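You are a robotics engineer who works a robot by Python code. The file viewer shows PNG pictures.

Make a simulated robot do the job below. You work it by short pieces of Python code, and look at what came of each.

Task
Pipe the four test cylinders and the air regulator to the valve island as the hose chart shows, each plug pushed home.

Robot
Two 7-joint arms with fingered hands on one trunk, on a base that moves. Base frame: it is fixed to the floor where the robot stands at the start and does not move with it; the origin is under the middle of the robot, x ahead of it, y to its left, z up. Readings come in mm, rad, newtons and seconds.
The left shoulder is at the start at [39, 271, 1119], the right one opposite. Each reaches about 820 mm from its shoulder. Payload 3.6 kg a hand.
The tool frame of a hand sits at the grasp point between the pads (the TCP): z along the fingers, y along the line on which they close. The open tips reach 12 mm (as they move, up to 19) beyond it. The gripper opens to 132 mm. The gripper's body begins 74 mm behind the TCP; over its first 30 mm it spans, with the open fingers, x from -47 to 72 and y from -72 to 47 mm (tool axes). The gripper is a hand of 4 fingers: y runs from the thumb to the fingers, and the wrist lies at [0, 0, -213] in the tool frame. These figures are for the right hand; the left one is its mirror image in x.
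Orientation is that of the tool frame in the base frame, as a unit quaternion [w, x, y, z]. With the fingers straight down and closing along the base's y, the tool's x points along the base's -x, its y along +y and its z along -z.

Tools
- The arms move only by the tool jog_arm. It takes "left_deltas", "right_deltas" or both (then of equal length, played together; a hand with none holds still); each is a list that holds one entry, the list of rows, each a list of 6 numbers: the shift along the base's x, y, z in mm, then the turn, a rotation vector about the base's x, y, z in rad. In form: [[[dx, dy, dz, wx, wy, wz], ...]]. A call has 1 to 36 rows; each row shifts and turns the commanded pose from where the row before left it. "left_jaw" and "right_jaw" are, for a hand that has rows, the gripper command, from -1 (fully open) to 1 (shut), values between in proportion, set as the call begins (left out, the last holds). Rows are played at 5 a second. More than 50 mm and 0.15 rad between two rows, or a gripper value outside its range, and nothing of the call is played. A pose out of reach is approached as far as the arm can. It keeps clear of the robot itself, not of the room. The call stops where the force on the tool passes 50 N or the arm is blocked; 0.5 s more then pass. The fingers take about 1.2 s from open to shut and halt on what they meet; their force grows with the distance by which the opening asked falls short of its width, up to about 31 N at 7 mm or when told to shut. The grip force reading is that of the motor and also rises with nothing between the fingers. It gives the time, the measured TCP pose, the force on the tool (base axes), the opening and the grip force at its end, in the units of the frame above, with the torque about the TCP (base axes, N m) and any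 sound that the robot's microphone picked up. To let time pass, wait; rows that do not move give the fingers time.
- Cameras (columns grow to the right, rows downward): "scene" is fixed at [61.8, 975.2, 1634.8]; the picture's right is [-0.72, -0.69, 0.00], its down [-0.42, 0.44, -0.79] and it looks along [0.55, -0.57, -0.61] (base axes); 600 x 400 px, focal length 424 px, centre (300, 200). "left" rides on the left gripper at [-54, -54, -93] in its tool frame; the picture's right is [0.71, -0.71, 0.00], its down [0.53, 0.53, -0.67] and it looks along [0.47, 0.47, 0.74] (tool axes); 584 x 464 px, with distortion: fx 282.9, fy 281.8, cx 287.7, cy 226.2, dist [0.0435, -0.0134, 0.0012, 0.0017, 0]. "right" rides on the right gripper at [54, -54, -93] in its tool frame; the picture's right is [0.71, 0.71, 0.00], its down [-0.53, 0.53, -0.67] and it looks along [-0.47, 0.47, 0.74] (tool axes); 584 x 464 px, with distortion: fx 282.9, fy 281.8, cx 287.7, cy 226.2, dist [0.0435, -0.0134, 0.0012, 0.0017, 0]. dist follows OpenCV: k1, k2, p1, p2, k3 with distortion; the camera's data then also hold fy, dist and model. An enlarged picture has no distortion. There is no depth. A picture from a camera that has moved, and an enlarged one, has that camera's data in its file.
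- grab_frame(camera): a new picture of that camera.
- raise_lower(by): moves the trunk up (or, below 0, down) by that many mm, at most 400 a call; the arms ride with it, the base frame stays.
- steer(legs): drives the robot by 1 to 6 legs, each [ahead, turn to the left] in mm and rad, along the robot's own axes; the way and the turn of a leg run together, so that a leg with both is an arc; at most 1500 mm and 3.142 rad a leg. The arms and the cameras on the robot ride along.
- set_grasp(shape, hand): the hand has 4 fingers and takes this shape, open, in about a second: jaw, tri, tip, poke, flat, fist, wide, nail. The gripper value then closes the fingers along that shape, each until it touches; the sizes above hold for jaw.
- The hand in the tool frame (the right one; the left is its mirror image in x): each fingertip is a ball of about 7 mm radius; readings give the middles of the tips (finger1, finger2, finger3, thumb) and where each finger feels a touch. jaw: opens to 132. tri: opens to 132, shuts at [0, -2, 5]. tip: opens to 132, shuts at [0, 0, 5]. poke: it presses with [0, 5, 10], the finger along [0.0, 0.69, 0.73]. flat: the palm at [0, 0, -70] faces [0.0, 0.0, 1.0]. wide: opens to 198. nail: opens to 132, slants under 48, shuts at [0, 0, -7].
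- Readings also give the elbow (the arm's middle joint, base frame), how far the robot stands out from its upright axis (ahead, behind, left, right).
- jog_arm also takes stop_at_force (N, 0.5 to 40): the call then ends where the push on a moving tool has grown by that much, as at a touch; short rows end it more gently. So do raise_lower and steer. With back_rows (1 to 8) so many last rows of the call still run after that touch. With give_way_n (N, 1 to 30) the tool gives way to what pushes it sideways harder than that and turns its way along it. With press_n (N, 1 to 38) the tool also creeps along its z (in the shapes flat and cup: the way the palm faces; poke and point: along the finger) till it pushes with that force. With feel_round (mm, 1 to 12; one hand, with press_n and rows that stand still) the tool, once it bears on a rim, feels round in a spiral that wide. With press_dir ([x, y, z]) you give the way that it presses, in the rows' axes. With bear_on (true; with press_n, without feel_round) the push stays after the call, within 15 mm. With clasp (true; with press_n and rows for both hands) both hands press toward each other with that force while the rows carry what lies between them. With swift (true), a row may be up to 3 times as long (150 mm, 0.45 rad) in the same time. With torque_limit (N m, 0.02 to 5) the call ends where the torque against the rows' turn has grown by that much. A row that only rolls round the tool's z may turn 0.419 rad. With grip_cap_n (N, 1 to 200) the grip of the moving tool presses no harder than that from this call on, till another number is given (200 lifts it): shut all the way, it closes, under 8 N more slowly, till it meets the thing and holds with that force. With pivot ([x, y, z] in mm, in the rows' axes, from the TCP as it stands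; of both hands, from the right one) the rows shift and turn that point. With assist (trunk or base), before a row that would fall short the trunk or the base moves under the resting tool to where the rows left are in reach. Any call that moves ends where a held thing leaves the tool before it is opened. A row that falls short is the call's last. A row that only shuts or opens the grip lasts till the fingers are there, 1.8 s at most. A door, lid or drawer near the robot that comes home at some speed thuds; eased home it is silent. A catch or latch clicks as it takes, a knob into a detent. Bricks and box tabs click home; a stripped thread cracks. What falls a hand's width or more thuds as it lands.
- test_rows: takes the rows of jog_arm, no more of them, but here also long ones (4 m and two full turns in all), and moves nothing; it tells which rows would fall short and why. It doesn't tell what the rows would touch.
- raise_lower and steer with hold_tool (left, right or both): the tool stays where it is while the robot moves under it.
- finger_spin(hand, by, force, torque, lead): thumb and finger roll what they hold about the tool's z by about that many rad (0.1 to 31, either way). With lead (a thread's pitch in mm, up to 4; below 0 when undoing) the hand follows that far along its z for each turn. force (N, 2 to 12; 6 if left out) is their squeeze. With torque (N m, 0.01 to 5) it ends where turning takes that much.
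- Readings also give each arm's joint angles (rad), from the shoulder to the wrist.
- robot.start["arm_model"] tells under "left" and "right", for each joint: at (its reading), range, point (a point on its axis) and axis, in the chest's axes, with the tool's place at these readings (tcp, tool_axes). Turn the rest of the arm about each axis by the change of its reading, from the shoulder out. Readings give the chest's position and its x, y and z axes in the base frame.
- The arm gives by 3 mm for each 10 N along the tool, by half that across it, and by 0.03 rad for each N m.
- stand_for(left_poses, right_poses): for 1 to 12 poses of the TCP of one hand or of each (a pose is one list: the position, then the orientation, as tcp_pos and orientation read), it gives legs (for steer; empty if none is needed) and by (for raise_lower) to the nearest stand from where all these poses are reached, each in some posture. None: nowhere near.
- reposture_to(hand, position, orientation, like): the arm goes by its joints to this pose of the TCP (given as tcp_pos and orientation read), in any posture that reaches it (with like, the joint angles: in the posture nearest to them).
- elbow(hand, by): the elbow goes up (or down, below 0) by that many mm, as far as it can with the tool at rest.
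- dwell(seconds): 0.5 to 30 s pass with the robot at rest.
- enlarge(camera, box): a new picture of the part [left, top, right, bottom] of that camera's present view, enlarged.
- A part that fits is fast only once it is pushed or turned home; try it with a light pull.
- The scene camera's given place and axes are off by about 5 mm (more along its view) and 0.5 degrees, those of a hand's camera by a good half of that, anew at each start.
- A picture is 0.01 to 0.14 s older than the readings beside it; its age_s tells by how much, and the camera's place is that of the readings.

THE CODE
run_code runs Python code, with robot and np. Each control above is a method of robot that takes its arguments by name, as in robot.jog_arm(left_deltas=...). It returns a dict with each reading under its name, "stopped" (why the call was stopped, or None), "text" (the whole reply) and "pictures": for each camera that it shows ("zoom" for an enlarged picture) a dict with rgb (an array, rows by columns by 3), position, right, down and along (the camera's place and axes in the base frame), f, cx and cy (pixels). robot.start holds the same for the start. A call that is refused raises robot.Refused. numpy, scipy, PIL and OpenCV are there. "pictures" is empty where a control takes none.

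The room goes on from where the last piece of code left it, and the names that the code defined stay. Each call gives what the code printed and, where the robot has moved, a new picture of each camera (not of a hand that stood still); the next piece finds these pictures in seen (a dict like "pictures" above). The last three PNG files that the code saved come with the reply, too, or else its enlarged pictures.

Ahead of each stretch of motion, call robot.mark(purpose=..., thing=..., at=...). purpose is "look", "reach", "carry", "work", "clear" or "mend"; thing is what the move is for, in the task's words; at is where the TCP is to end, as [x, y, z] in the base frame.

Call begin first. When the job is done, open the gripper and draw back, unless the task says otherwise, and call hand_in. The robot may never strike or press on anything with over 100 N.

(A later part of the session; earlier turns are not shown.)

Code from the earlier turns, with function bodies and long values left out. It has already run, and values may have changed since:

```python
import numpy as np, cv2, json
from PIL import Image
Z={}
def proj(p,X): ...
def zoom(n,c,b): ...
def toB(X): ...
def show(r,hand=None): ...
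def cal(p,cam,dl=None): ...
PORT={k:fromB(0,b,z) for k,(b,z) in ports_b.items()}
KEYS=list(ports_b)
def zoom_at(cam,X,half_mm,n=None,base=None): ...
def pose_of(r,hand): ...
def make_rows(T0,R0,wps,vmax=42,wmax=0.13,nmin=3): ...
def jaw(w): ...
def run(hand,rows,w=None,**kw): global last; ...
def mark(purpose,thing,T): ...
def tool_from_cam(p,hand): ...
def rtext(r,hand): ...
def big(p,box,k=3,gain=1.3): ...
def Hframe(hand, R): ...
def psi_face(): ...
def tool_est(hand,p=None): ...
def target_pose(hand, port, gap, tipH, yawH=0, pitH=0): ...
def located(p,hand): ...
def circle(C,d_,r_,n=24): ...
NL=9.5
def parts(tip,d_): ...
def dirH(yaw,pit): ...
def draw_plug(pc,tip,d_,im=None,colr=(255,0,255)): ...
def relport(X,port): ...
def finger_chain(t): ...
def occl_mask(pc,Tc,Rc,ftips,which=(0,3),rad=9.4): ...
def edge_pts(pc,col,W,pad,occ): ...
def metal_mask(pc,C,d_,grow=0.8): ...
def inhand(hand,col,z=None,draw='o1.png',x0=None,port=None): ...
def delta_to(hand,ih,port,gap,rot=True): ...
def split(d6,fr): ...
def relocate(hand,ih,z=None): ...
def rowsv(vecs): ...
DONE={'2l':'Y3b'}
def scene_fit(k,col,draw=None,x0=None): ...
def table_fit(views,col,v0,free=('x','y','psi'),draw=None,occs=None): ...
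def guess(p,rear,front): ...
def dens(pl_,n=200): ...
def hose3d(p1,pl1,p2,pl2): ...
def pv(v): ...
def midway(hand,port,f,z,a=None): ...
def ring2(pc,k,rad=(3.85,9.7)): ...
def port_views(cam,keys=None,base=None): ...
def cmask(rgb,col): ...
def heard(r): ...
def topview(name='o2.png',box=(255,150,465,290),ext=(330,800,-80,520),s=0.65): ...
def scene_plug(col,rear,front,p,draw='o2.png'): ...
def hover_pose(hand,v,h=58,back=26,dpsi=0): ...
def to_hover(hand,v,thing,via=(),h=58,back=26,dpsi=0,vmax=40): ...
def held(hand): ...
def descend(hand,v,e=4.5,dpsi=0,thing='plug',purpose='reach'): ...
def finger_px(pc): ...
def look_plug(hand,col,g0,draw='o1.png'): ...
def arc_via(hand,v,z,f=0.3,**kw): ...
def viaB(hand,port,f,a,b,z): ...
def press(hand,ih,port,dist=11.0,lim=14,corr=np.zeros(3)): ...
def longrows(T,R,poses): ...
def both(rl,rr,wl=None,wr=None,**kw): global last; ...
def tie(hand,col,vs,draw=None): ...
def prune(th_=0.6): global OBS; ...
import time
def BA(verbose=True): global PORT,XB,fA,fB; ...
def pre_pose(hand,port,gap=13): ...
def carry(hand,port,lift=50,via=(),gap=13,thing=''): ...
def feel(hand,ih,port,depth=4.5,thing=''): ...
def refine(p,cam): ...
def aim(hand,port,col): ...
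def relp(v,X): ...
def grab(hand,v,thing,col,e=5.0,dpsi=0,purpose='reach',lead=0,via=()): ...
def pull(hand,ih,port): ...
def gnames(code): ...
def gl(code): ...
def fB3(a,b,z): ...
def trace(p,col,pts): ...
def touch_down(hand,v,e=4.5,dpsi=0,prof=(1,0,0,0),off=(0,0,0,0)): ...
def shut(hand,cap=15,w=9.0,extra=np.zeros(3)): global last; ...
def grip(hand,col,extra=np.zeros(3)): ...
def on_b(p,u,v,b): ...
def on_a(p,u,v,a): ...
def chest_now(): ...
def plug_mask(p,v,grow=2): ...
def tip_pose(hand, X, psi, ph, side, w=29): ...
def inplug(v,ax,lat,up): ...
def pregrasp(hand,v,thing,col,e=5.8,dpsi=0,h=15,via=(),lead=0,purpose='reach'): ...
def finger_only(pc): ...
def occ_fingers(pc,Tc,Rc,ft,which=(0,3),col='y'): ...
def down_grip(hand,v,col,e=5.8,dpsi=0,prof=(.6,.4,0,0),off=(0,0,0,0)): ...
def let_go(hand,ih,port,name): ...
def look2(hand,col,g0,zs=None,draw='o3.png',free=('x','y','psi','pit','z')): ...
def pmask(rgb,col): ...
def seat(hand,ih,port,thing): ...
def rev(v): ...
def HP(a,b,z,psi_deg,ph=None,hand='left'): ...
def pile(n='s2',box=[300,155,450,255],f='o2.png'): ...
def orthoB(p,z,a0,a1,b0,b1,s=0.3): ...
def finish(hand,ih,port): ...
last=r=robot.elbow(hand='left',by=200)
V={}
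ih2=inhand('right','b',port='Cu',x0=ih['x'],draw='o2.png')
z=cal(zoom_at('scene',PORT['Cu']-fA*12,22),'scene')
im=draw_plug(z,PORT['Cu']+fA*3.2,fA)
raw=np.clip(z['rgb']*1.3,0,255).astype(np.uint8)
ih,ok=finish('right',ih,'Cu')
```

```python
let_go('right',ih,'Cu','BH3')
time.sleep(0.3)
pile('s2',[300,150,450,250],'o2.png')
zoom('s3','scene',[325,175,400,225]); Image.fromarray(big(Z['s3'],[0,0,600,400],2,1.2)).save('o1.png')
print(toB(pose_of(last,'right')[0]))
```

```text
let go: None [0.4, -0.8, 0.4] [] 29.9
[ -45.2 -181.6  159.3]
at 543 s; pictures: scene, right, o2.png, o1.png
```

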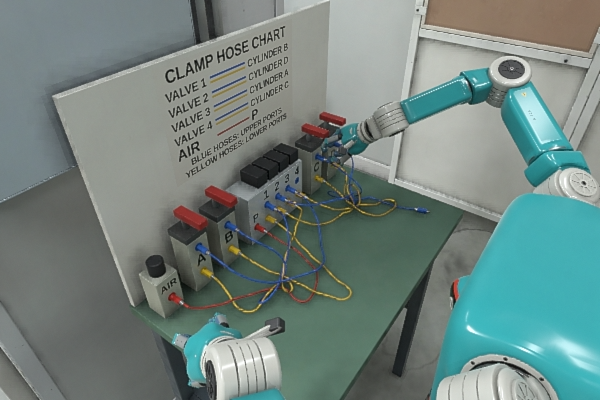

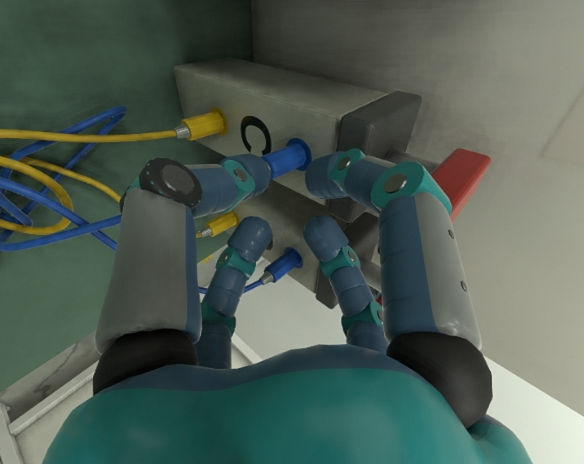

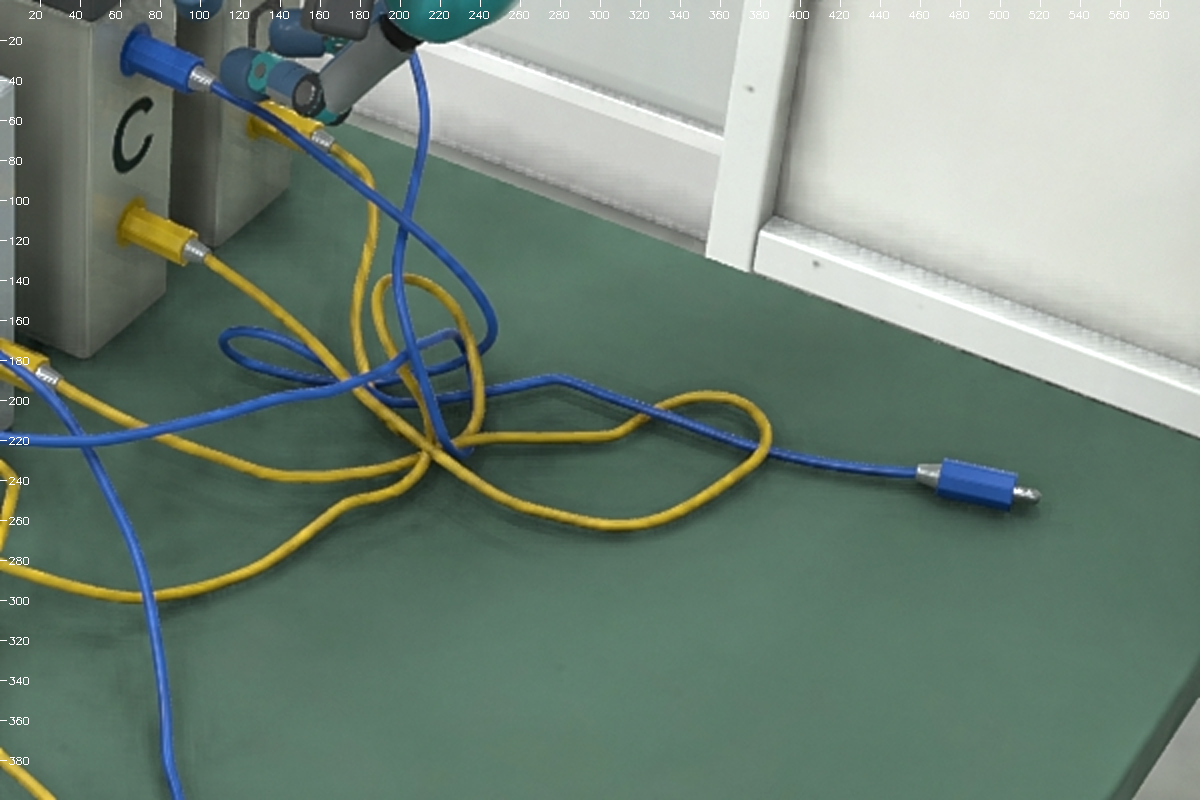

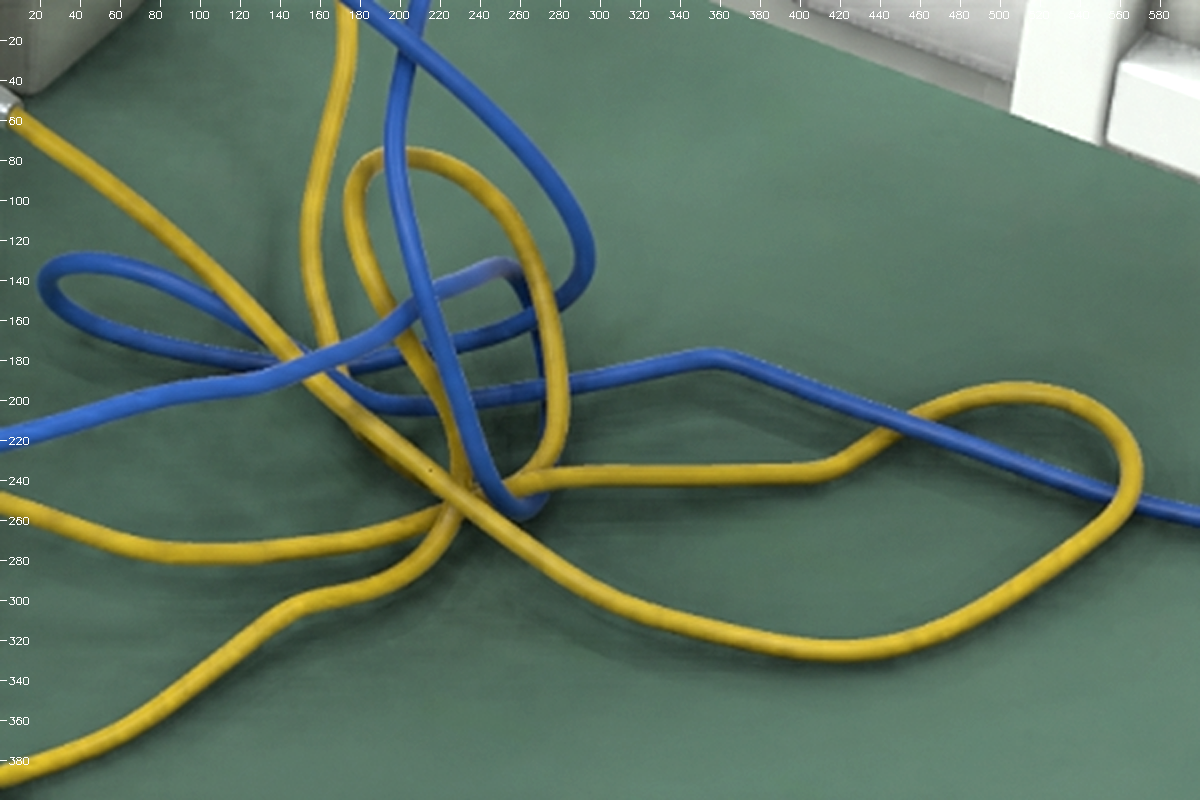

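```python
pc=cal(Z['s2'],'scene')
v=V['p5']=scene_plug('b',(470,239),(507,246),pc,draw='o3.png')
thing='blue hose plug for valve 4'
via=[HP(-95,-185,182,22,hand='right'),HP(-170,-210,165,85,hand='right'),HP(-240,-245,120,150,hand='right')]
r=to_hover('right',v,thing,via=via,h=56,back=24)
time.sleep(0.3)
if r and not r['stopped']:
    v2=look_plug('right','b',v,draw='o1.png')
    if np.hypot(v2['x']-v['x'],v2['y']-v['y'])<4 and v2['med']<0.2:
        r=pregrasp('right',v2,thing,'b',h=14,lead=-5); print(r['stopped'],r['right_wrist_force'])
        time.sleep(0.3)
        v3=look_plug('right','b',v2,draw='o2.png')
```

```text
scene {'z': 867.6, 'pit': 0.0, 'roll': 13.85, 'x': 473.33, 'y': 51.82, 'psi': -156.51, 'med': 0.11, 'n': 91.0} B [-298.7 -277.8    7.6]
stopped: None t 548.9
right tcp [498.6, 62.8, 937.7] B [-272.1 -270.3   77.7] F [0.9, 0.4, -0.1] w 29.8 gf 0.0 q [1.758, 1.066, -1.84, 1.499, 2.231, -1.967, -1.95] elb [431.2, -55.1, 1180.1]
   tips [[21.3, 0.2, 4.6], [-0.7, 19.8, 5.1], [-21.0, -0.8, 5.0], [-0.2, -21.1, 4.9]] []
{'z': 867.6, 'pit': 0.0, 'roll': 17.98, 'x': 473.9, 'y': 50.66, 'psi': -157.05, 'med': 0.04, 'n': 356.0} B [-298.2 -279.1    7.6]
None [-0.4, 0.6, 0.8]
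{'z': 867.6, 'pit': 0.0, 'roll': -23.39, 'x': 474.54, 'y': 49.8, 'psi': -157.22, 'med': 0.04, 'n': 246.0} B [-297.7 -280.     7.6]
at 550 s; pictures: scene, right, o3.png, o1.png, o2.png
```

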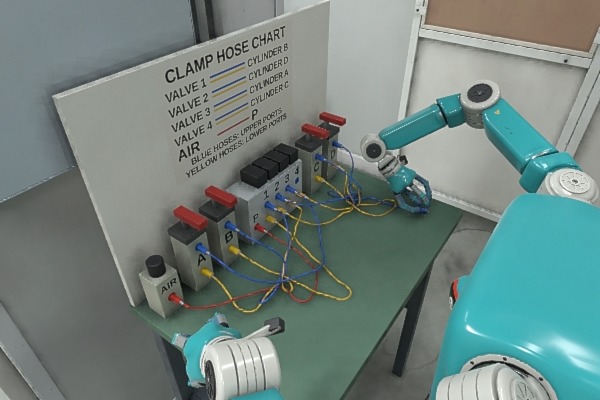

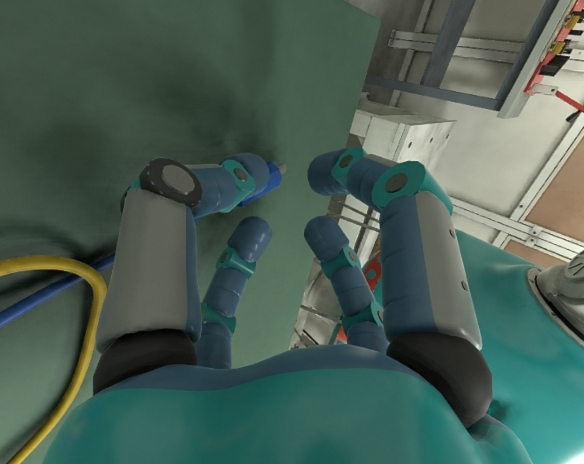

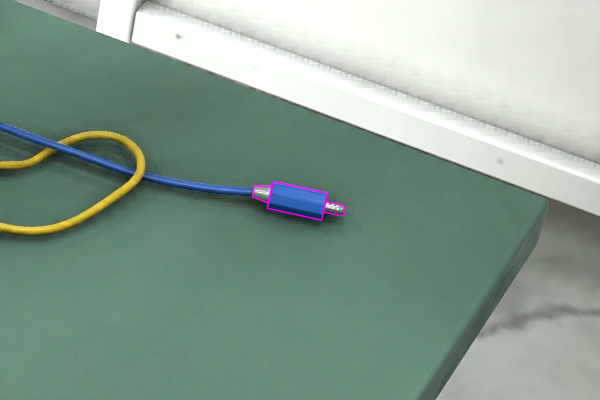

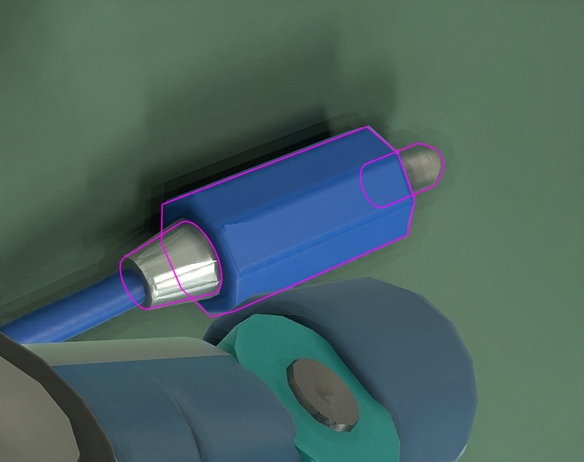

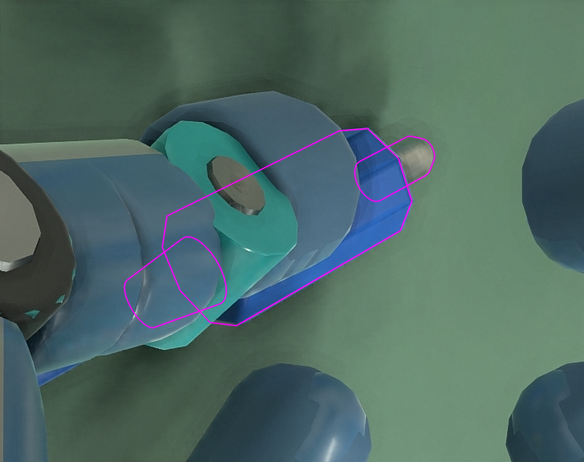

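```python
ok=down_grip('right',v3,'b'); print(ok)
```

```text
stopped in row 9 (right hand): the force on the tool changed by as much as was asked; the commanded pose now lies on the row's line, as far along as the tool got []
down: axial -2.1 lateral 0.9 up 1.4 F [0.9, 0.8, 2.9] touch [None, None, [-25.5, -4.5, 8.9], [-3.9, -22.4, 11.7]] rear tips z [867.8 868.9]
tips [[-2.3, -13.5, 0.2], [-1.3, 14.7, 1.3]] [1.698, 1.079, -1.925, 1.583, 2.19, -1.813, -1.957] [432.3, -62.0, 1160.6]
shut: w 18.7 gf 7.1 tips [[6.3, 0.6, 1.1], [0.3, 7.3, 1.4], [-15.5, -0.2, 5.0], [0.4, -15.6, 3.7]] F [0.5, 1.7, 2.3] [None, None, [-13.5, -3.4, 5.3], [-2.4, -13.0, 5.2]]
inhand e 3.8 lat -0.1 up -0.9 yaw -0.5 pit -2.5 roll 5 tipH [ 26.9  -0.1 -13.2] n 165 med 0.09 rings 0 mid [ -4.3   0.2 -11. ]
True
at 554 s; pictures: scene, right, o3.png
```

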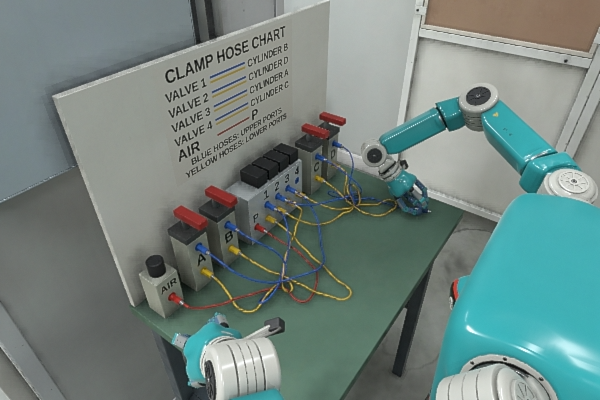

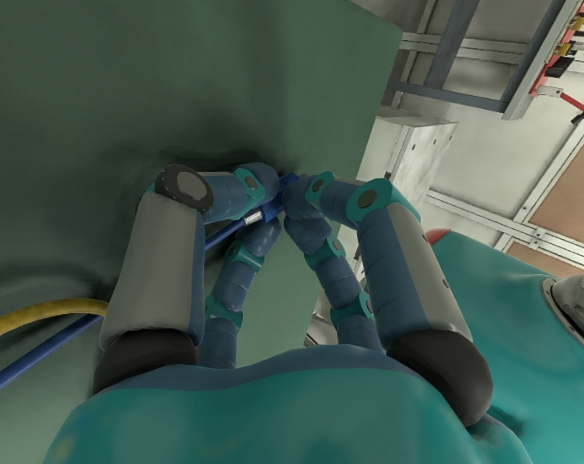

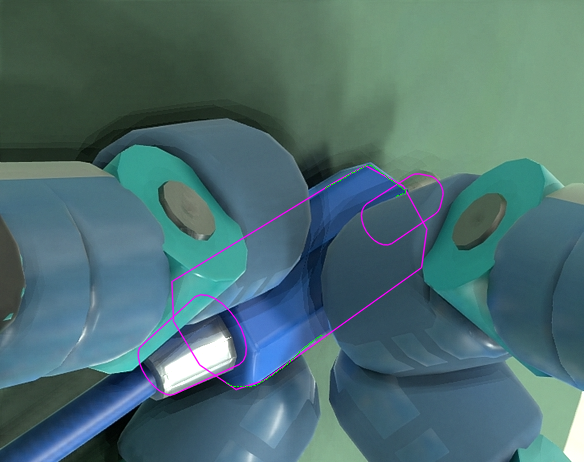

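```python
via=[HP(-285,-225,70,172,hand='right'),HP(-225,-150,120,118,hand='right'),HP(-128,-100,125,45,hand='right')]
r=carry('right','4u',lift=25,via=via,thing='blue hose plug for valve 4')
if r:
    print(held('right'))
    ih=aim('right','4u','b')
    pile('s2',[280,150,430,250],'o2.png')
```

```text
carried: None [] gf 6.6 tips [[-15.5, -0.2, 5.0], [0.1, -14.9, 3.6]] F [0.6, 0.5, -0.7] q [1.969, 0.902, -1.897, 1.817, 0.944, -0.942, 2.457] elbow [441.0, 5.1, 1226.3] []
True
right [('4u', [-0.3, -2.1], 0.7, np.float64(1.0))]
inhand e 3.7 lat -0.0 up -2.6 yaw -1.0 pit 0.7 roll 5 tipH [ 27.1  -0.7 -13. ] n 167 med 0.11 rings 1 mid [ -4.2  -0.1 -10.8]
tip rel port [-14.4  -2.6   0.9]
at 561 s; pictures: scene, right, o1.png, o2.png
```

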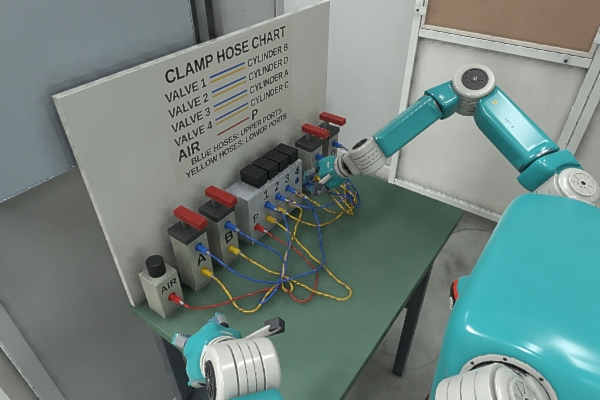

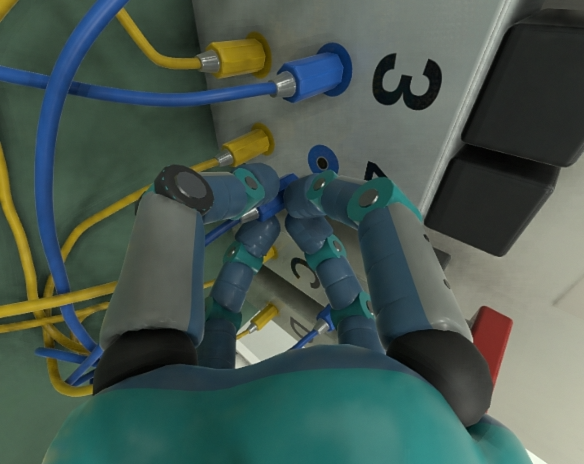

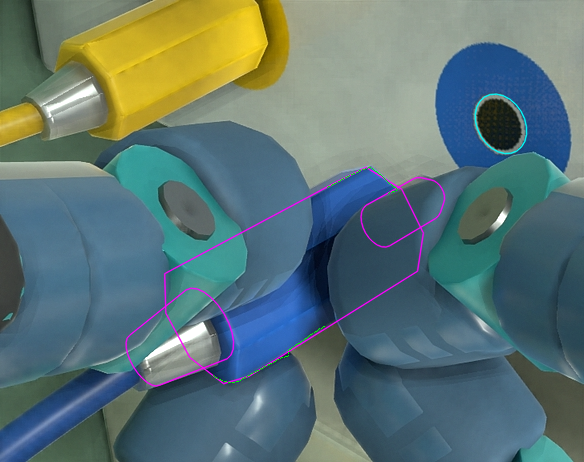

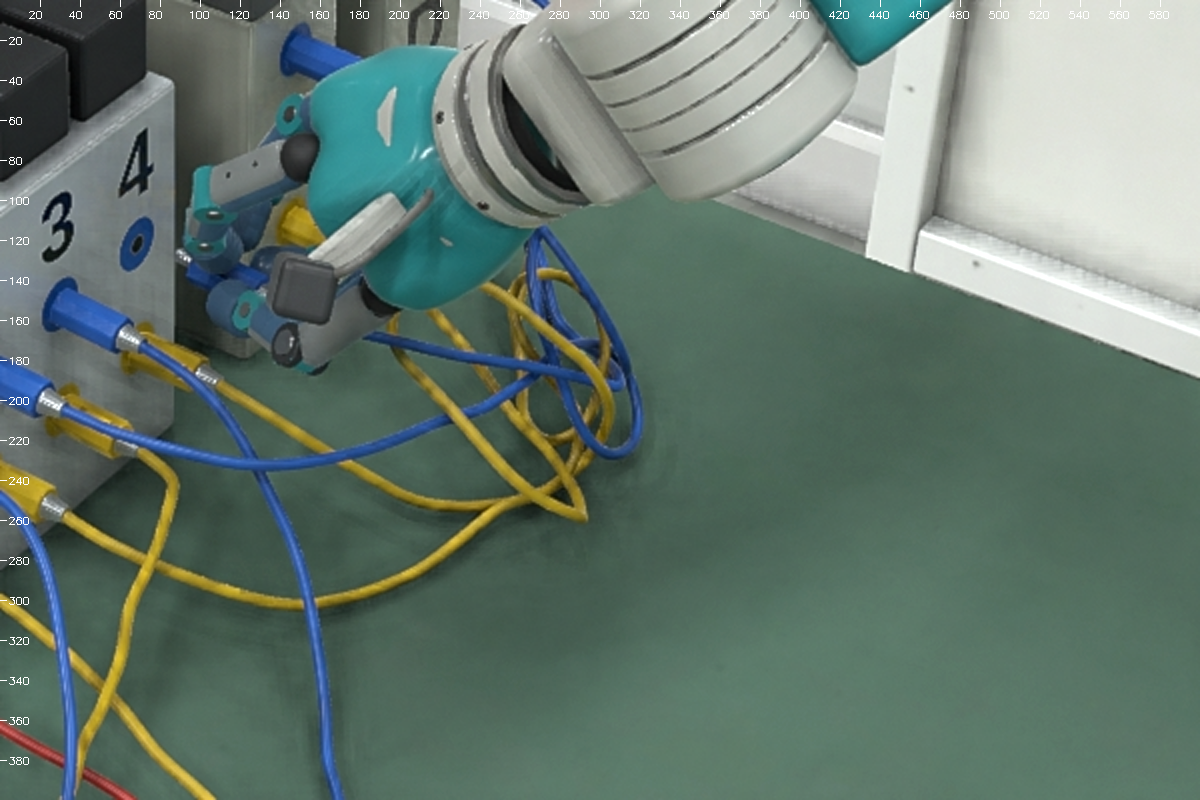

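```python
ih,ok=seat('right',ih,'4u','blue hose plug into valve 4 upper port'); print(ok)
```

```text
corr [11.6  4.   0.6] [-0.6  3.   0.8] angle 3.2
feel: None F [-3.2, -1.5, -1.0] []
right []
tip rel port [ 4.6  1.8 -0. ]
press: None F [-10.8  -3.4   0.5] ['heard: snap'] gf 14.9 [[-16.2, 0.1, 5.1], [-0.1, -13.4, 1.4]]
right []
tip rel port [11.2  0.7 -1.3]
right []
pull: F [2.5 1.3 1. ] along 2.7 [] tip rel port [ 9.8  0.8 -0.4] room 17.3
True
at 567 s; pictures: scene, right, o1.png
```

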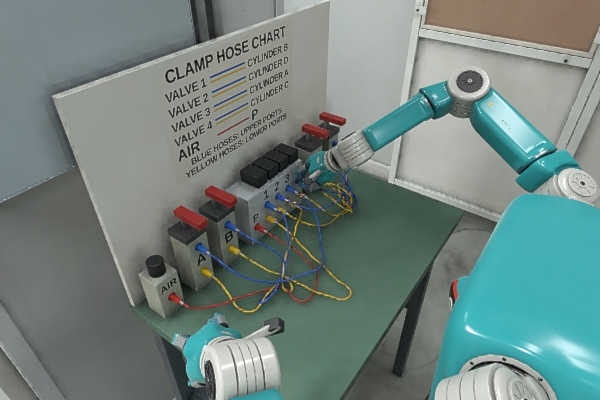

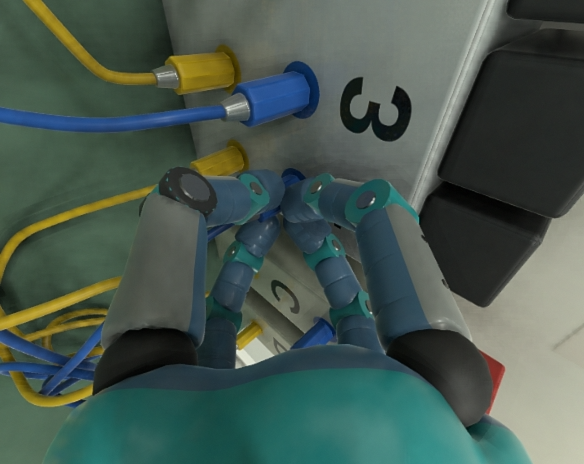

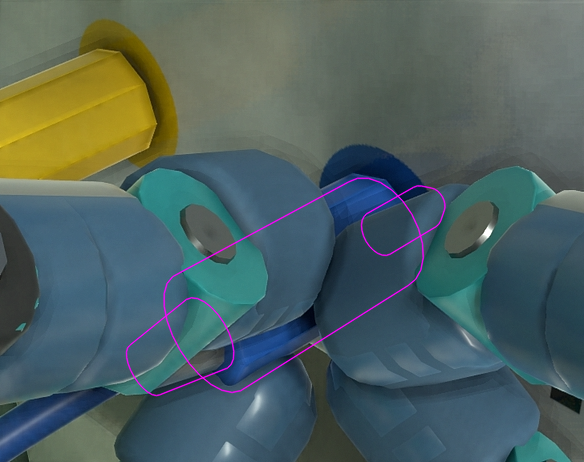

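```python
let_go('right',ih,'4u','BH3')
time.sleep(0.3)
pile('s2',[275,150,380,220],'o2.png')
print(toB(pose_of(last,'right')[0]),last.get('right_touch'),len(DONE),DONE)
```

```text
slide None [4.3, 0.7, 1.5]
let go: None [-0.5, -0.2, -0.4] [] 29.9
[-31.9 -85.3 131.8] None 18 {'2l': 'Y3b', 'Dl': 'Y3a', '4l': 'Y4a', 'Cl': 'Y4b', '3l': 'Y1b', 'Al': 'Y1a', 'AIR': 'Rb', 'P': 'Ra', '1l': 'Y2a', 'Bl': 'Y2b', 'Bu': 'B1a', '1u': 'B1b', '3u': 'BH1b', 'Au': 'BH1a', 'Du': 'BH2', '2u': 'BH2', 'Cu': 'BH3', '4u': 'BH3'}
at 570 s; pictures: scene, right, o2.png
```

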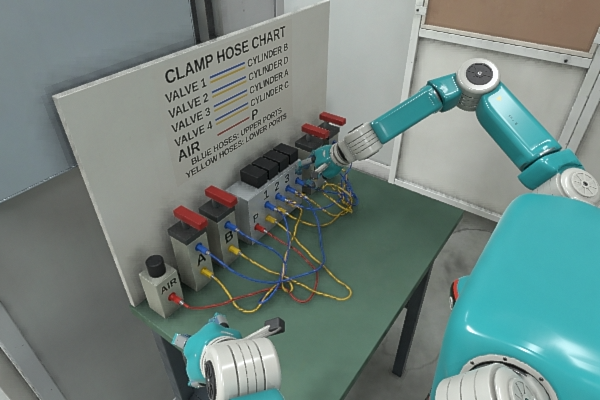

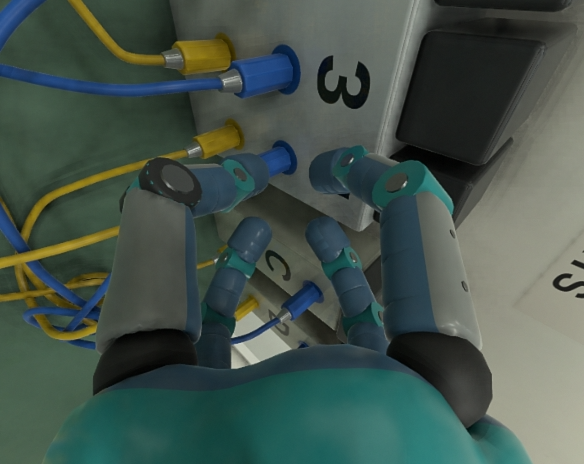

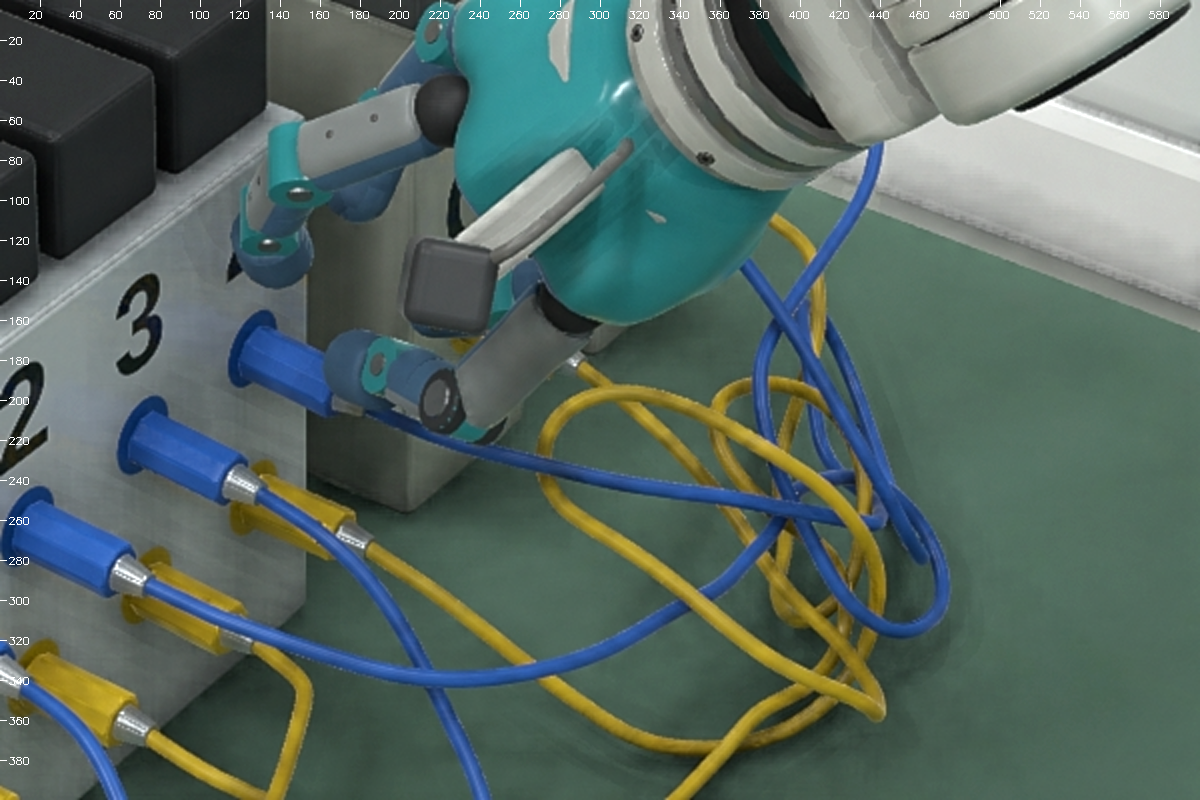

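```python
wps=[HP(-70,-92,180,10,hand='right'),HP(-235,-175,255,15,hand='right')]
rows=make_rows(*pose_of(last,'right'),wps,36); print(len(rows),robot.test_rows(right_deltas=[rows])['text'])
mark('clear','piped valve island and cylinders',wps[-1][0])
r=run('right',rows[:4])
if not r['stopped']: r=run('right',rows[4:]+[[0]*6],w=132)
show(r,'right')
time.sleep(0.5)
zoom('f1','scene',[135,190,285,320]); Image.fromarray(big(Z['f1'],[0,0,600,400],2,1.15)).save('o1.png')
zoom('f2','scene',[240,130,375,240]); Image.fromarray(big(Z['f2'],[0,0,600,400],2,1.15)).save('o2.png')
```

```text
9 every row is in reach
right fingertips at the last pose, as now bent (base frame): [[537.0, 181.0, 1134.0], [544.0, 152.0, 1134.0], [525.0, 147.0, 1112.0], [517.0, 175.0, 1112.0]]
stopped: None t 572.3
right tcp [525.6, 160.5, 1127.7] B [-232.4 -177.   267.7] F [0.4, 0.0, 0.2] w 131.4 gf 0.0 q [2.45, 1.6, -1.799, 2.396, 1.494, -1.154, 2.021] elb [280.6, -156.4, 1270.2]
   tips [[73.4, 0.1, 5.1], [-0.2, 73.2, 5.2], [-72.5, 0.5, 4.7], [0.2, -73.0, 4.7]] []
at 572 s; pictures: scene, right, o1.png, o2.png
```

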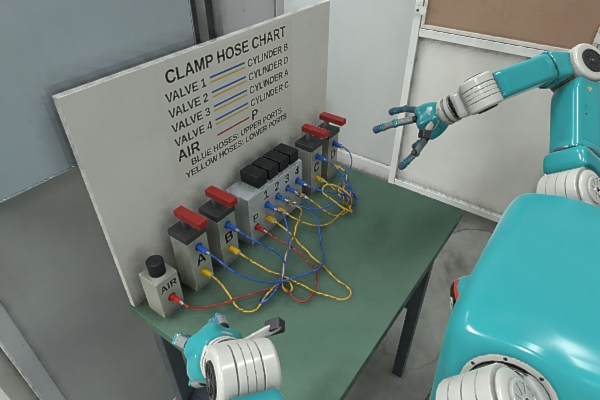

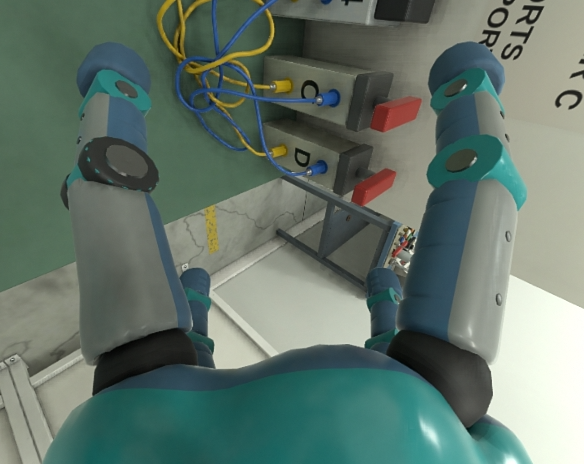

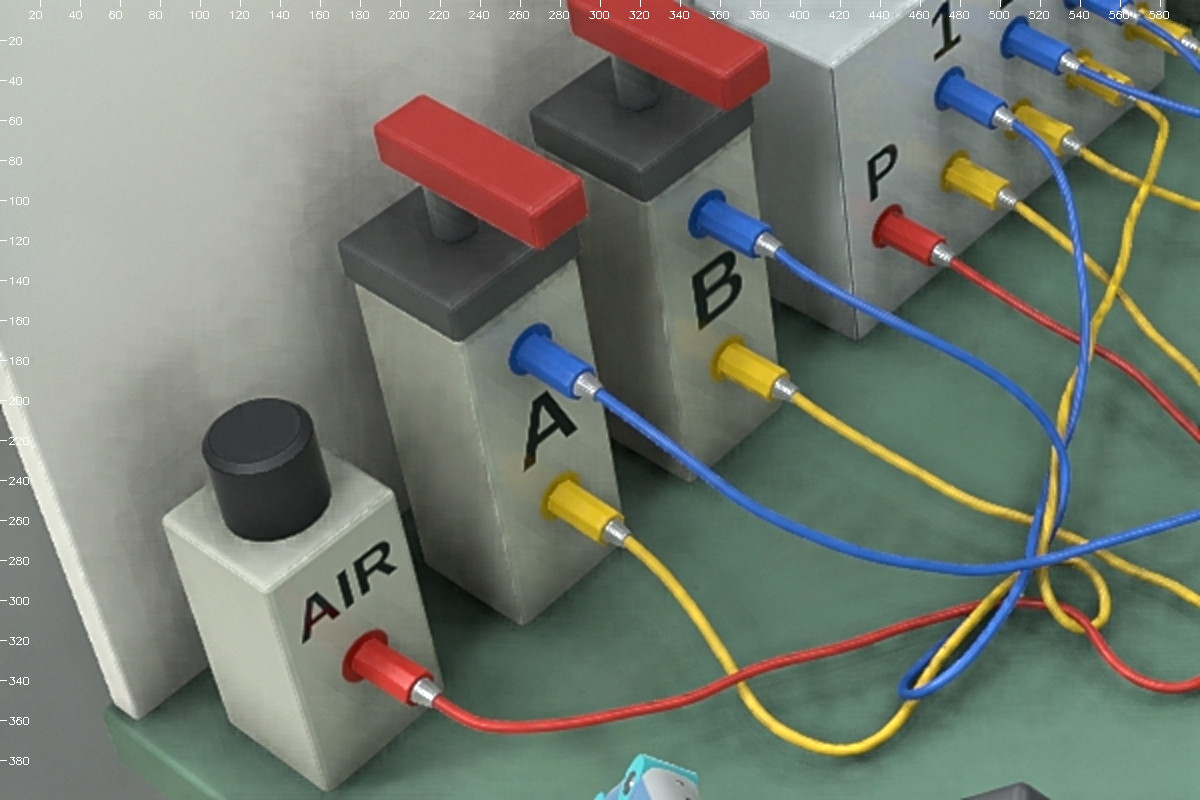

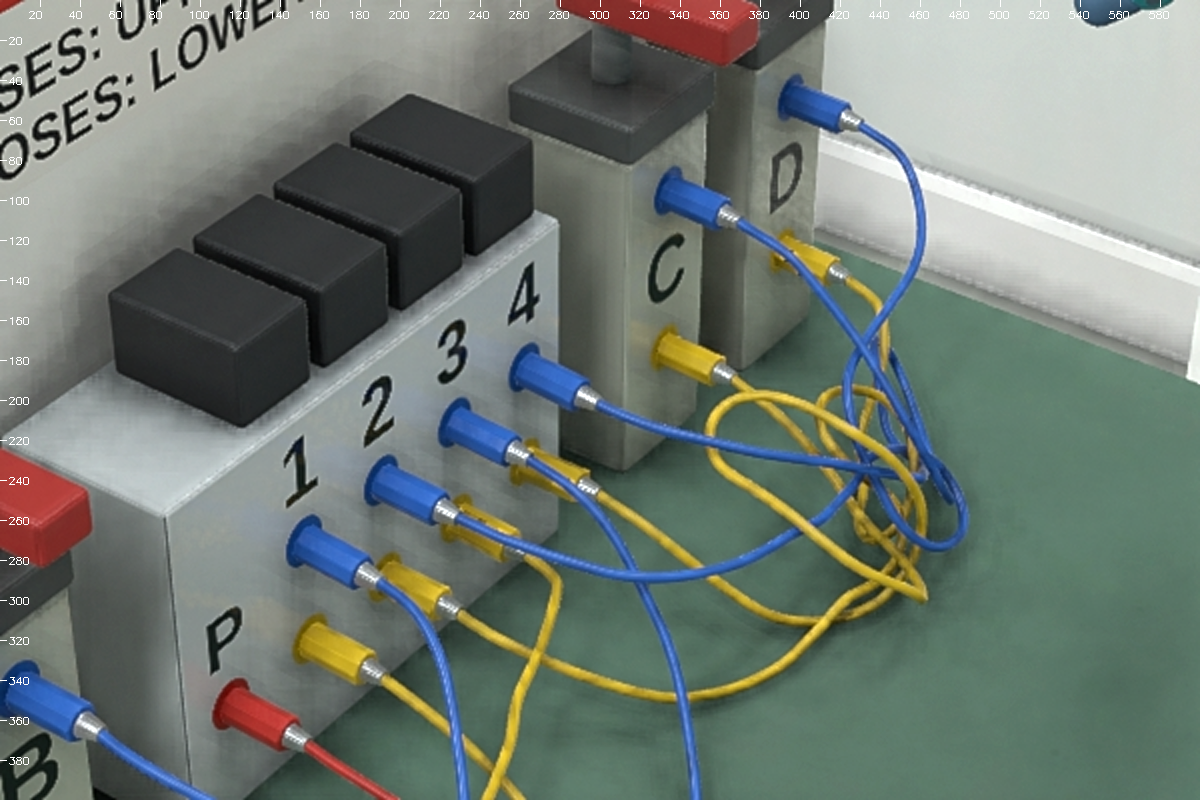

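```python
tiles=[]
for k in KEYS:
    z=cal(zoom_at('scene',PORT[k]-fA*14,22),'scene'); im=draw_plug(z,PORT[k]+fA*NL,fA)
    c=proj(z,PORT[k]-fA*14)[0]; s=z['f']/np.linalg.norm(PORT[k]-z['position'])*22
    raw=np.clip(z['rgb']*1.25,0,255).astype(np.uint8)
    x0,x1,y0,y1=[int(t) for t in (max(c[0]-s,0),c[0]+s,max(c[1]-s*0.75,0),c[1]+s*0.75)]
    t=np.vstack([cv2.resize(raw[y0:y1,x0:x1],(220,165),interpolation=cv2.INTER_CUBIC),cv2.resize(im[y0:y1,x0:x1],(220,165),interpolation=cv2.INTER_CUBIC)])
    cv2.putText(t,k,(4,20),0,0.7,(255,255,255),2); tiles.append(t)
Image.fromarray(np.vstack([np.hstack(tiles[i*6:i*6+6]) for i in range(3)])).save('o1.png')
zoom('f3','scene',[150,20,300,185]); Image.fromarray(big(Z['f3'],[0,0,600,400],2,1.0)).save('o2.png')
zoom('f4','scene',[195,190,365,320]); Image.fromarray(big(Z['f4'],[0,0,600,400],2,1.15)).save('o3.png')
```

```text
at 572 s; pictures: o1.png, o2.png, o3.png
```

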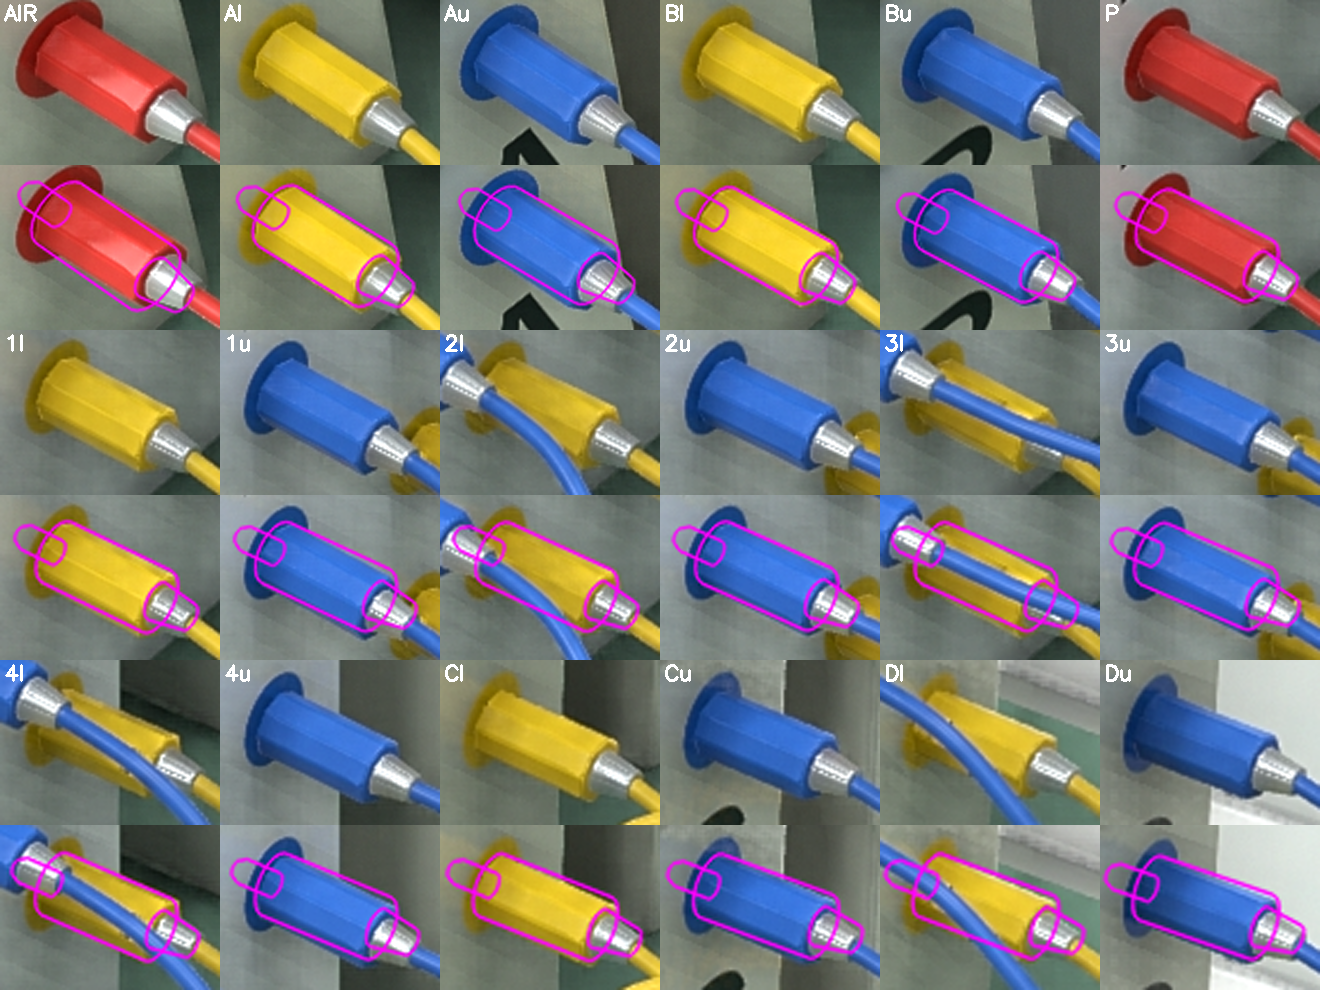

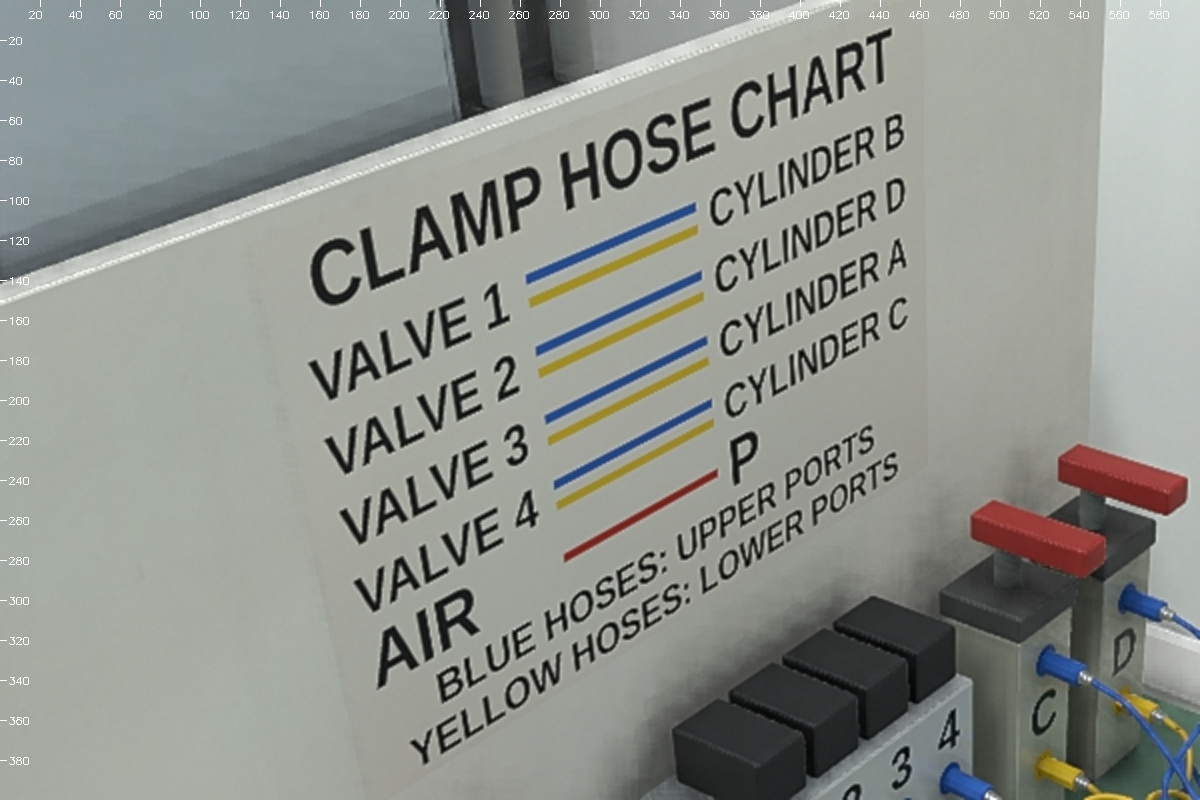

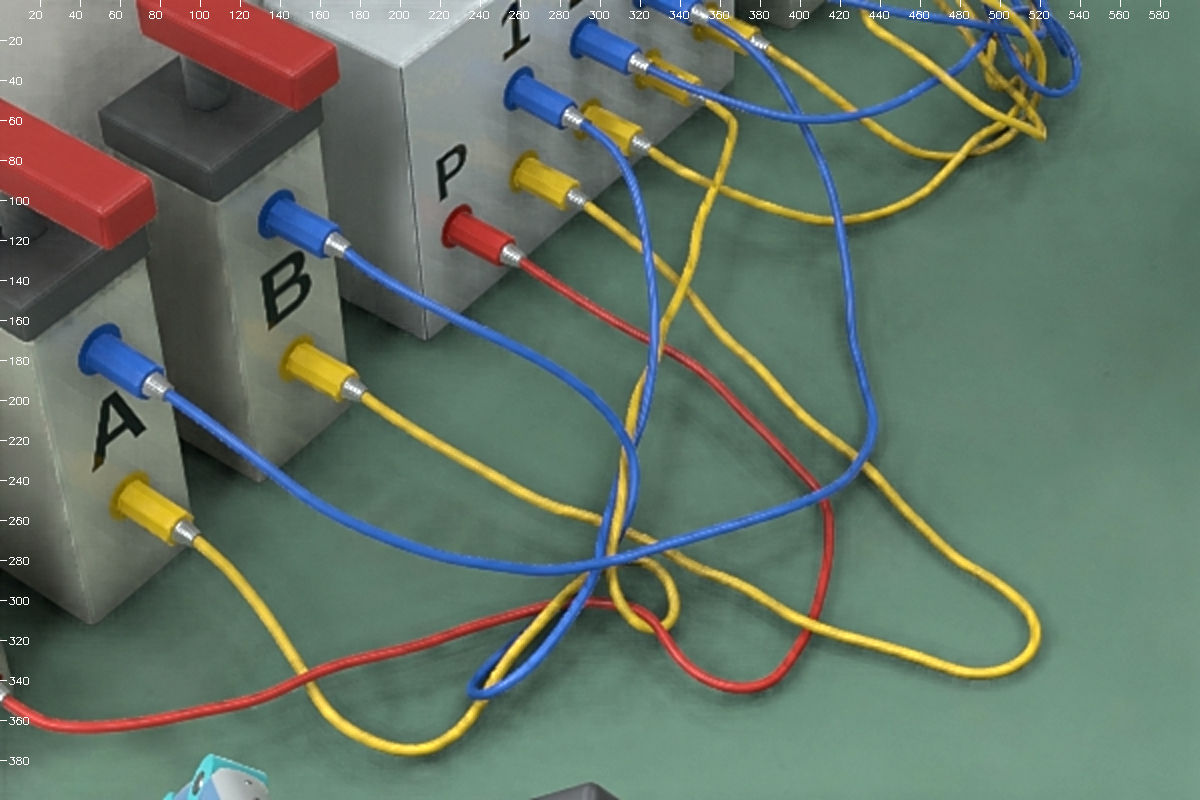

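```python
z=zoom_at('scene',PORT['AIR']-fA*10,14); Image.fromarray(big(z,[0,0,600,400],2,1.2)).save('o1.png')
pl=robot.grab_frame(camera='left')['pictures']['left']; Image.fromarray(big(pl,[0,0,584,464],2,1.1)).save('o2.png')
print(proj(cal(pl,'left'),PORT['AIR']),last['left_grip_width'],last['right_grip_width'],last.get('left_touch'),last.get('right_touch'),last['left_wrist_force'],last['right_wrist_force'])
```

```text
[[229.5  46. ]] 29.2 131.4 None None [-0.2, 0.2, -0.1] [0.4, 0.0, 0.2]
at 572 s; pictures: o1.png, o2.png
```

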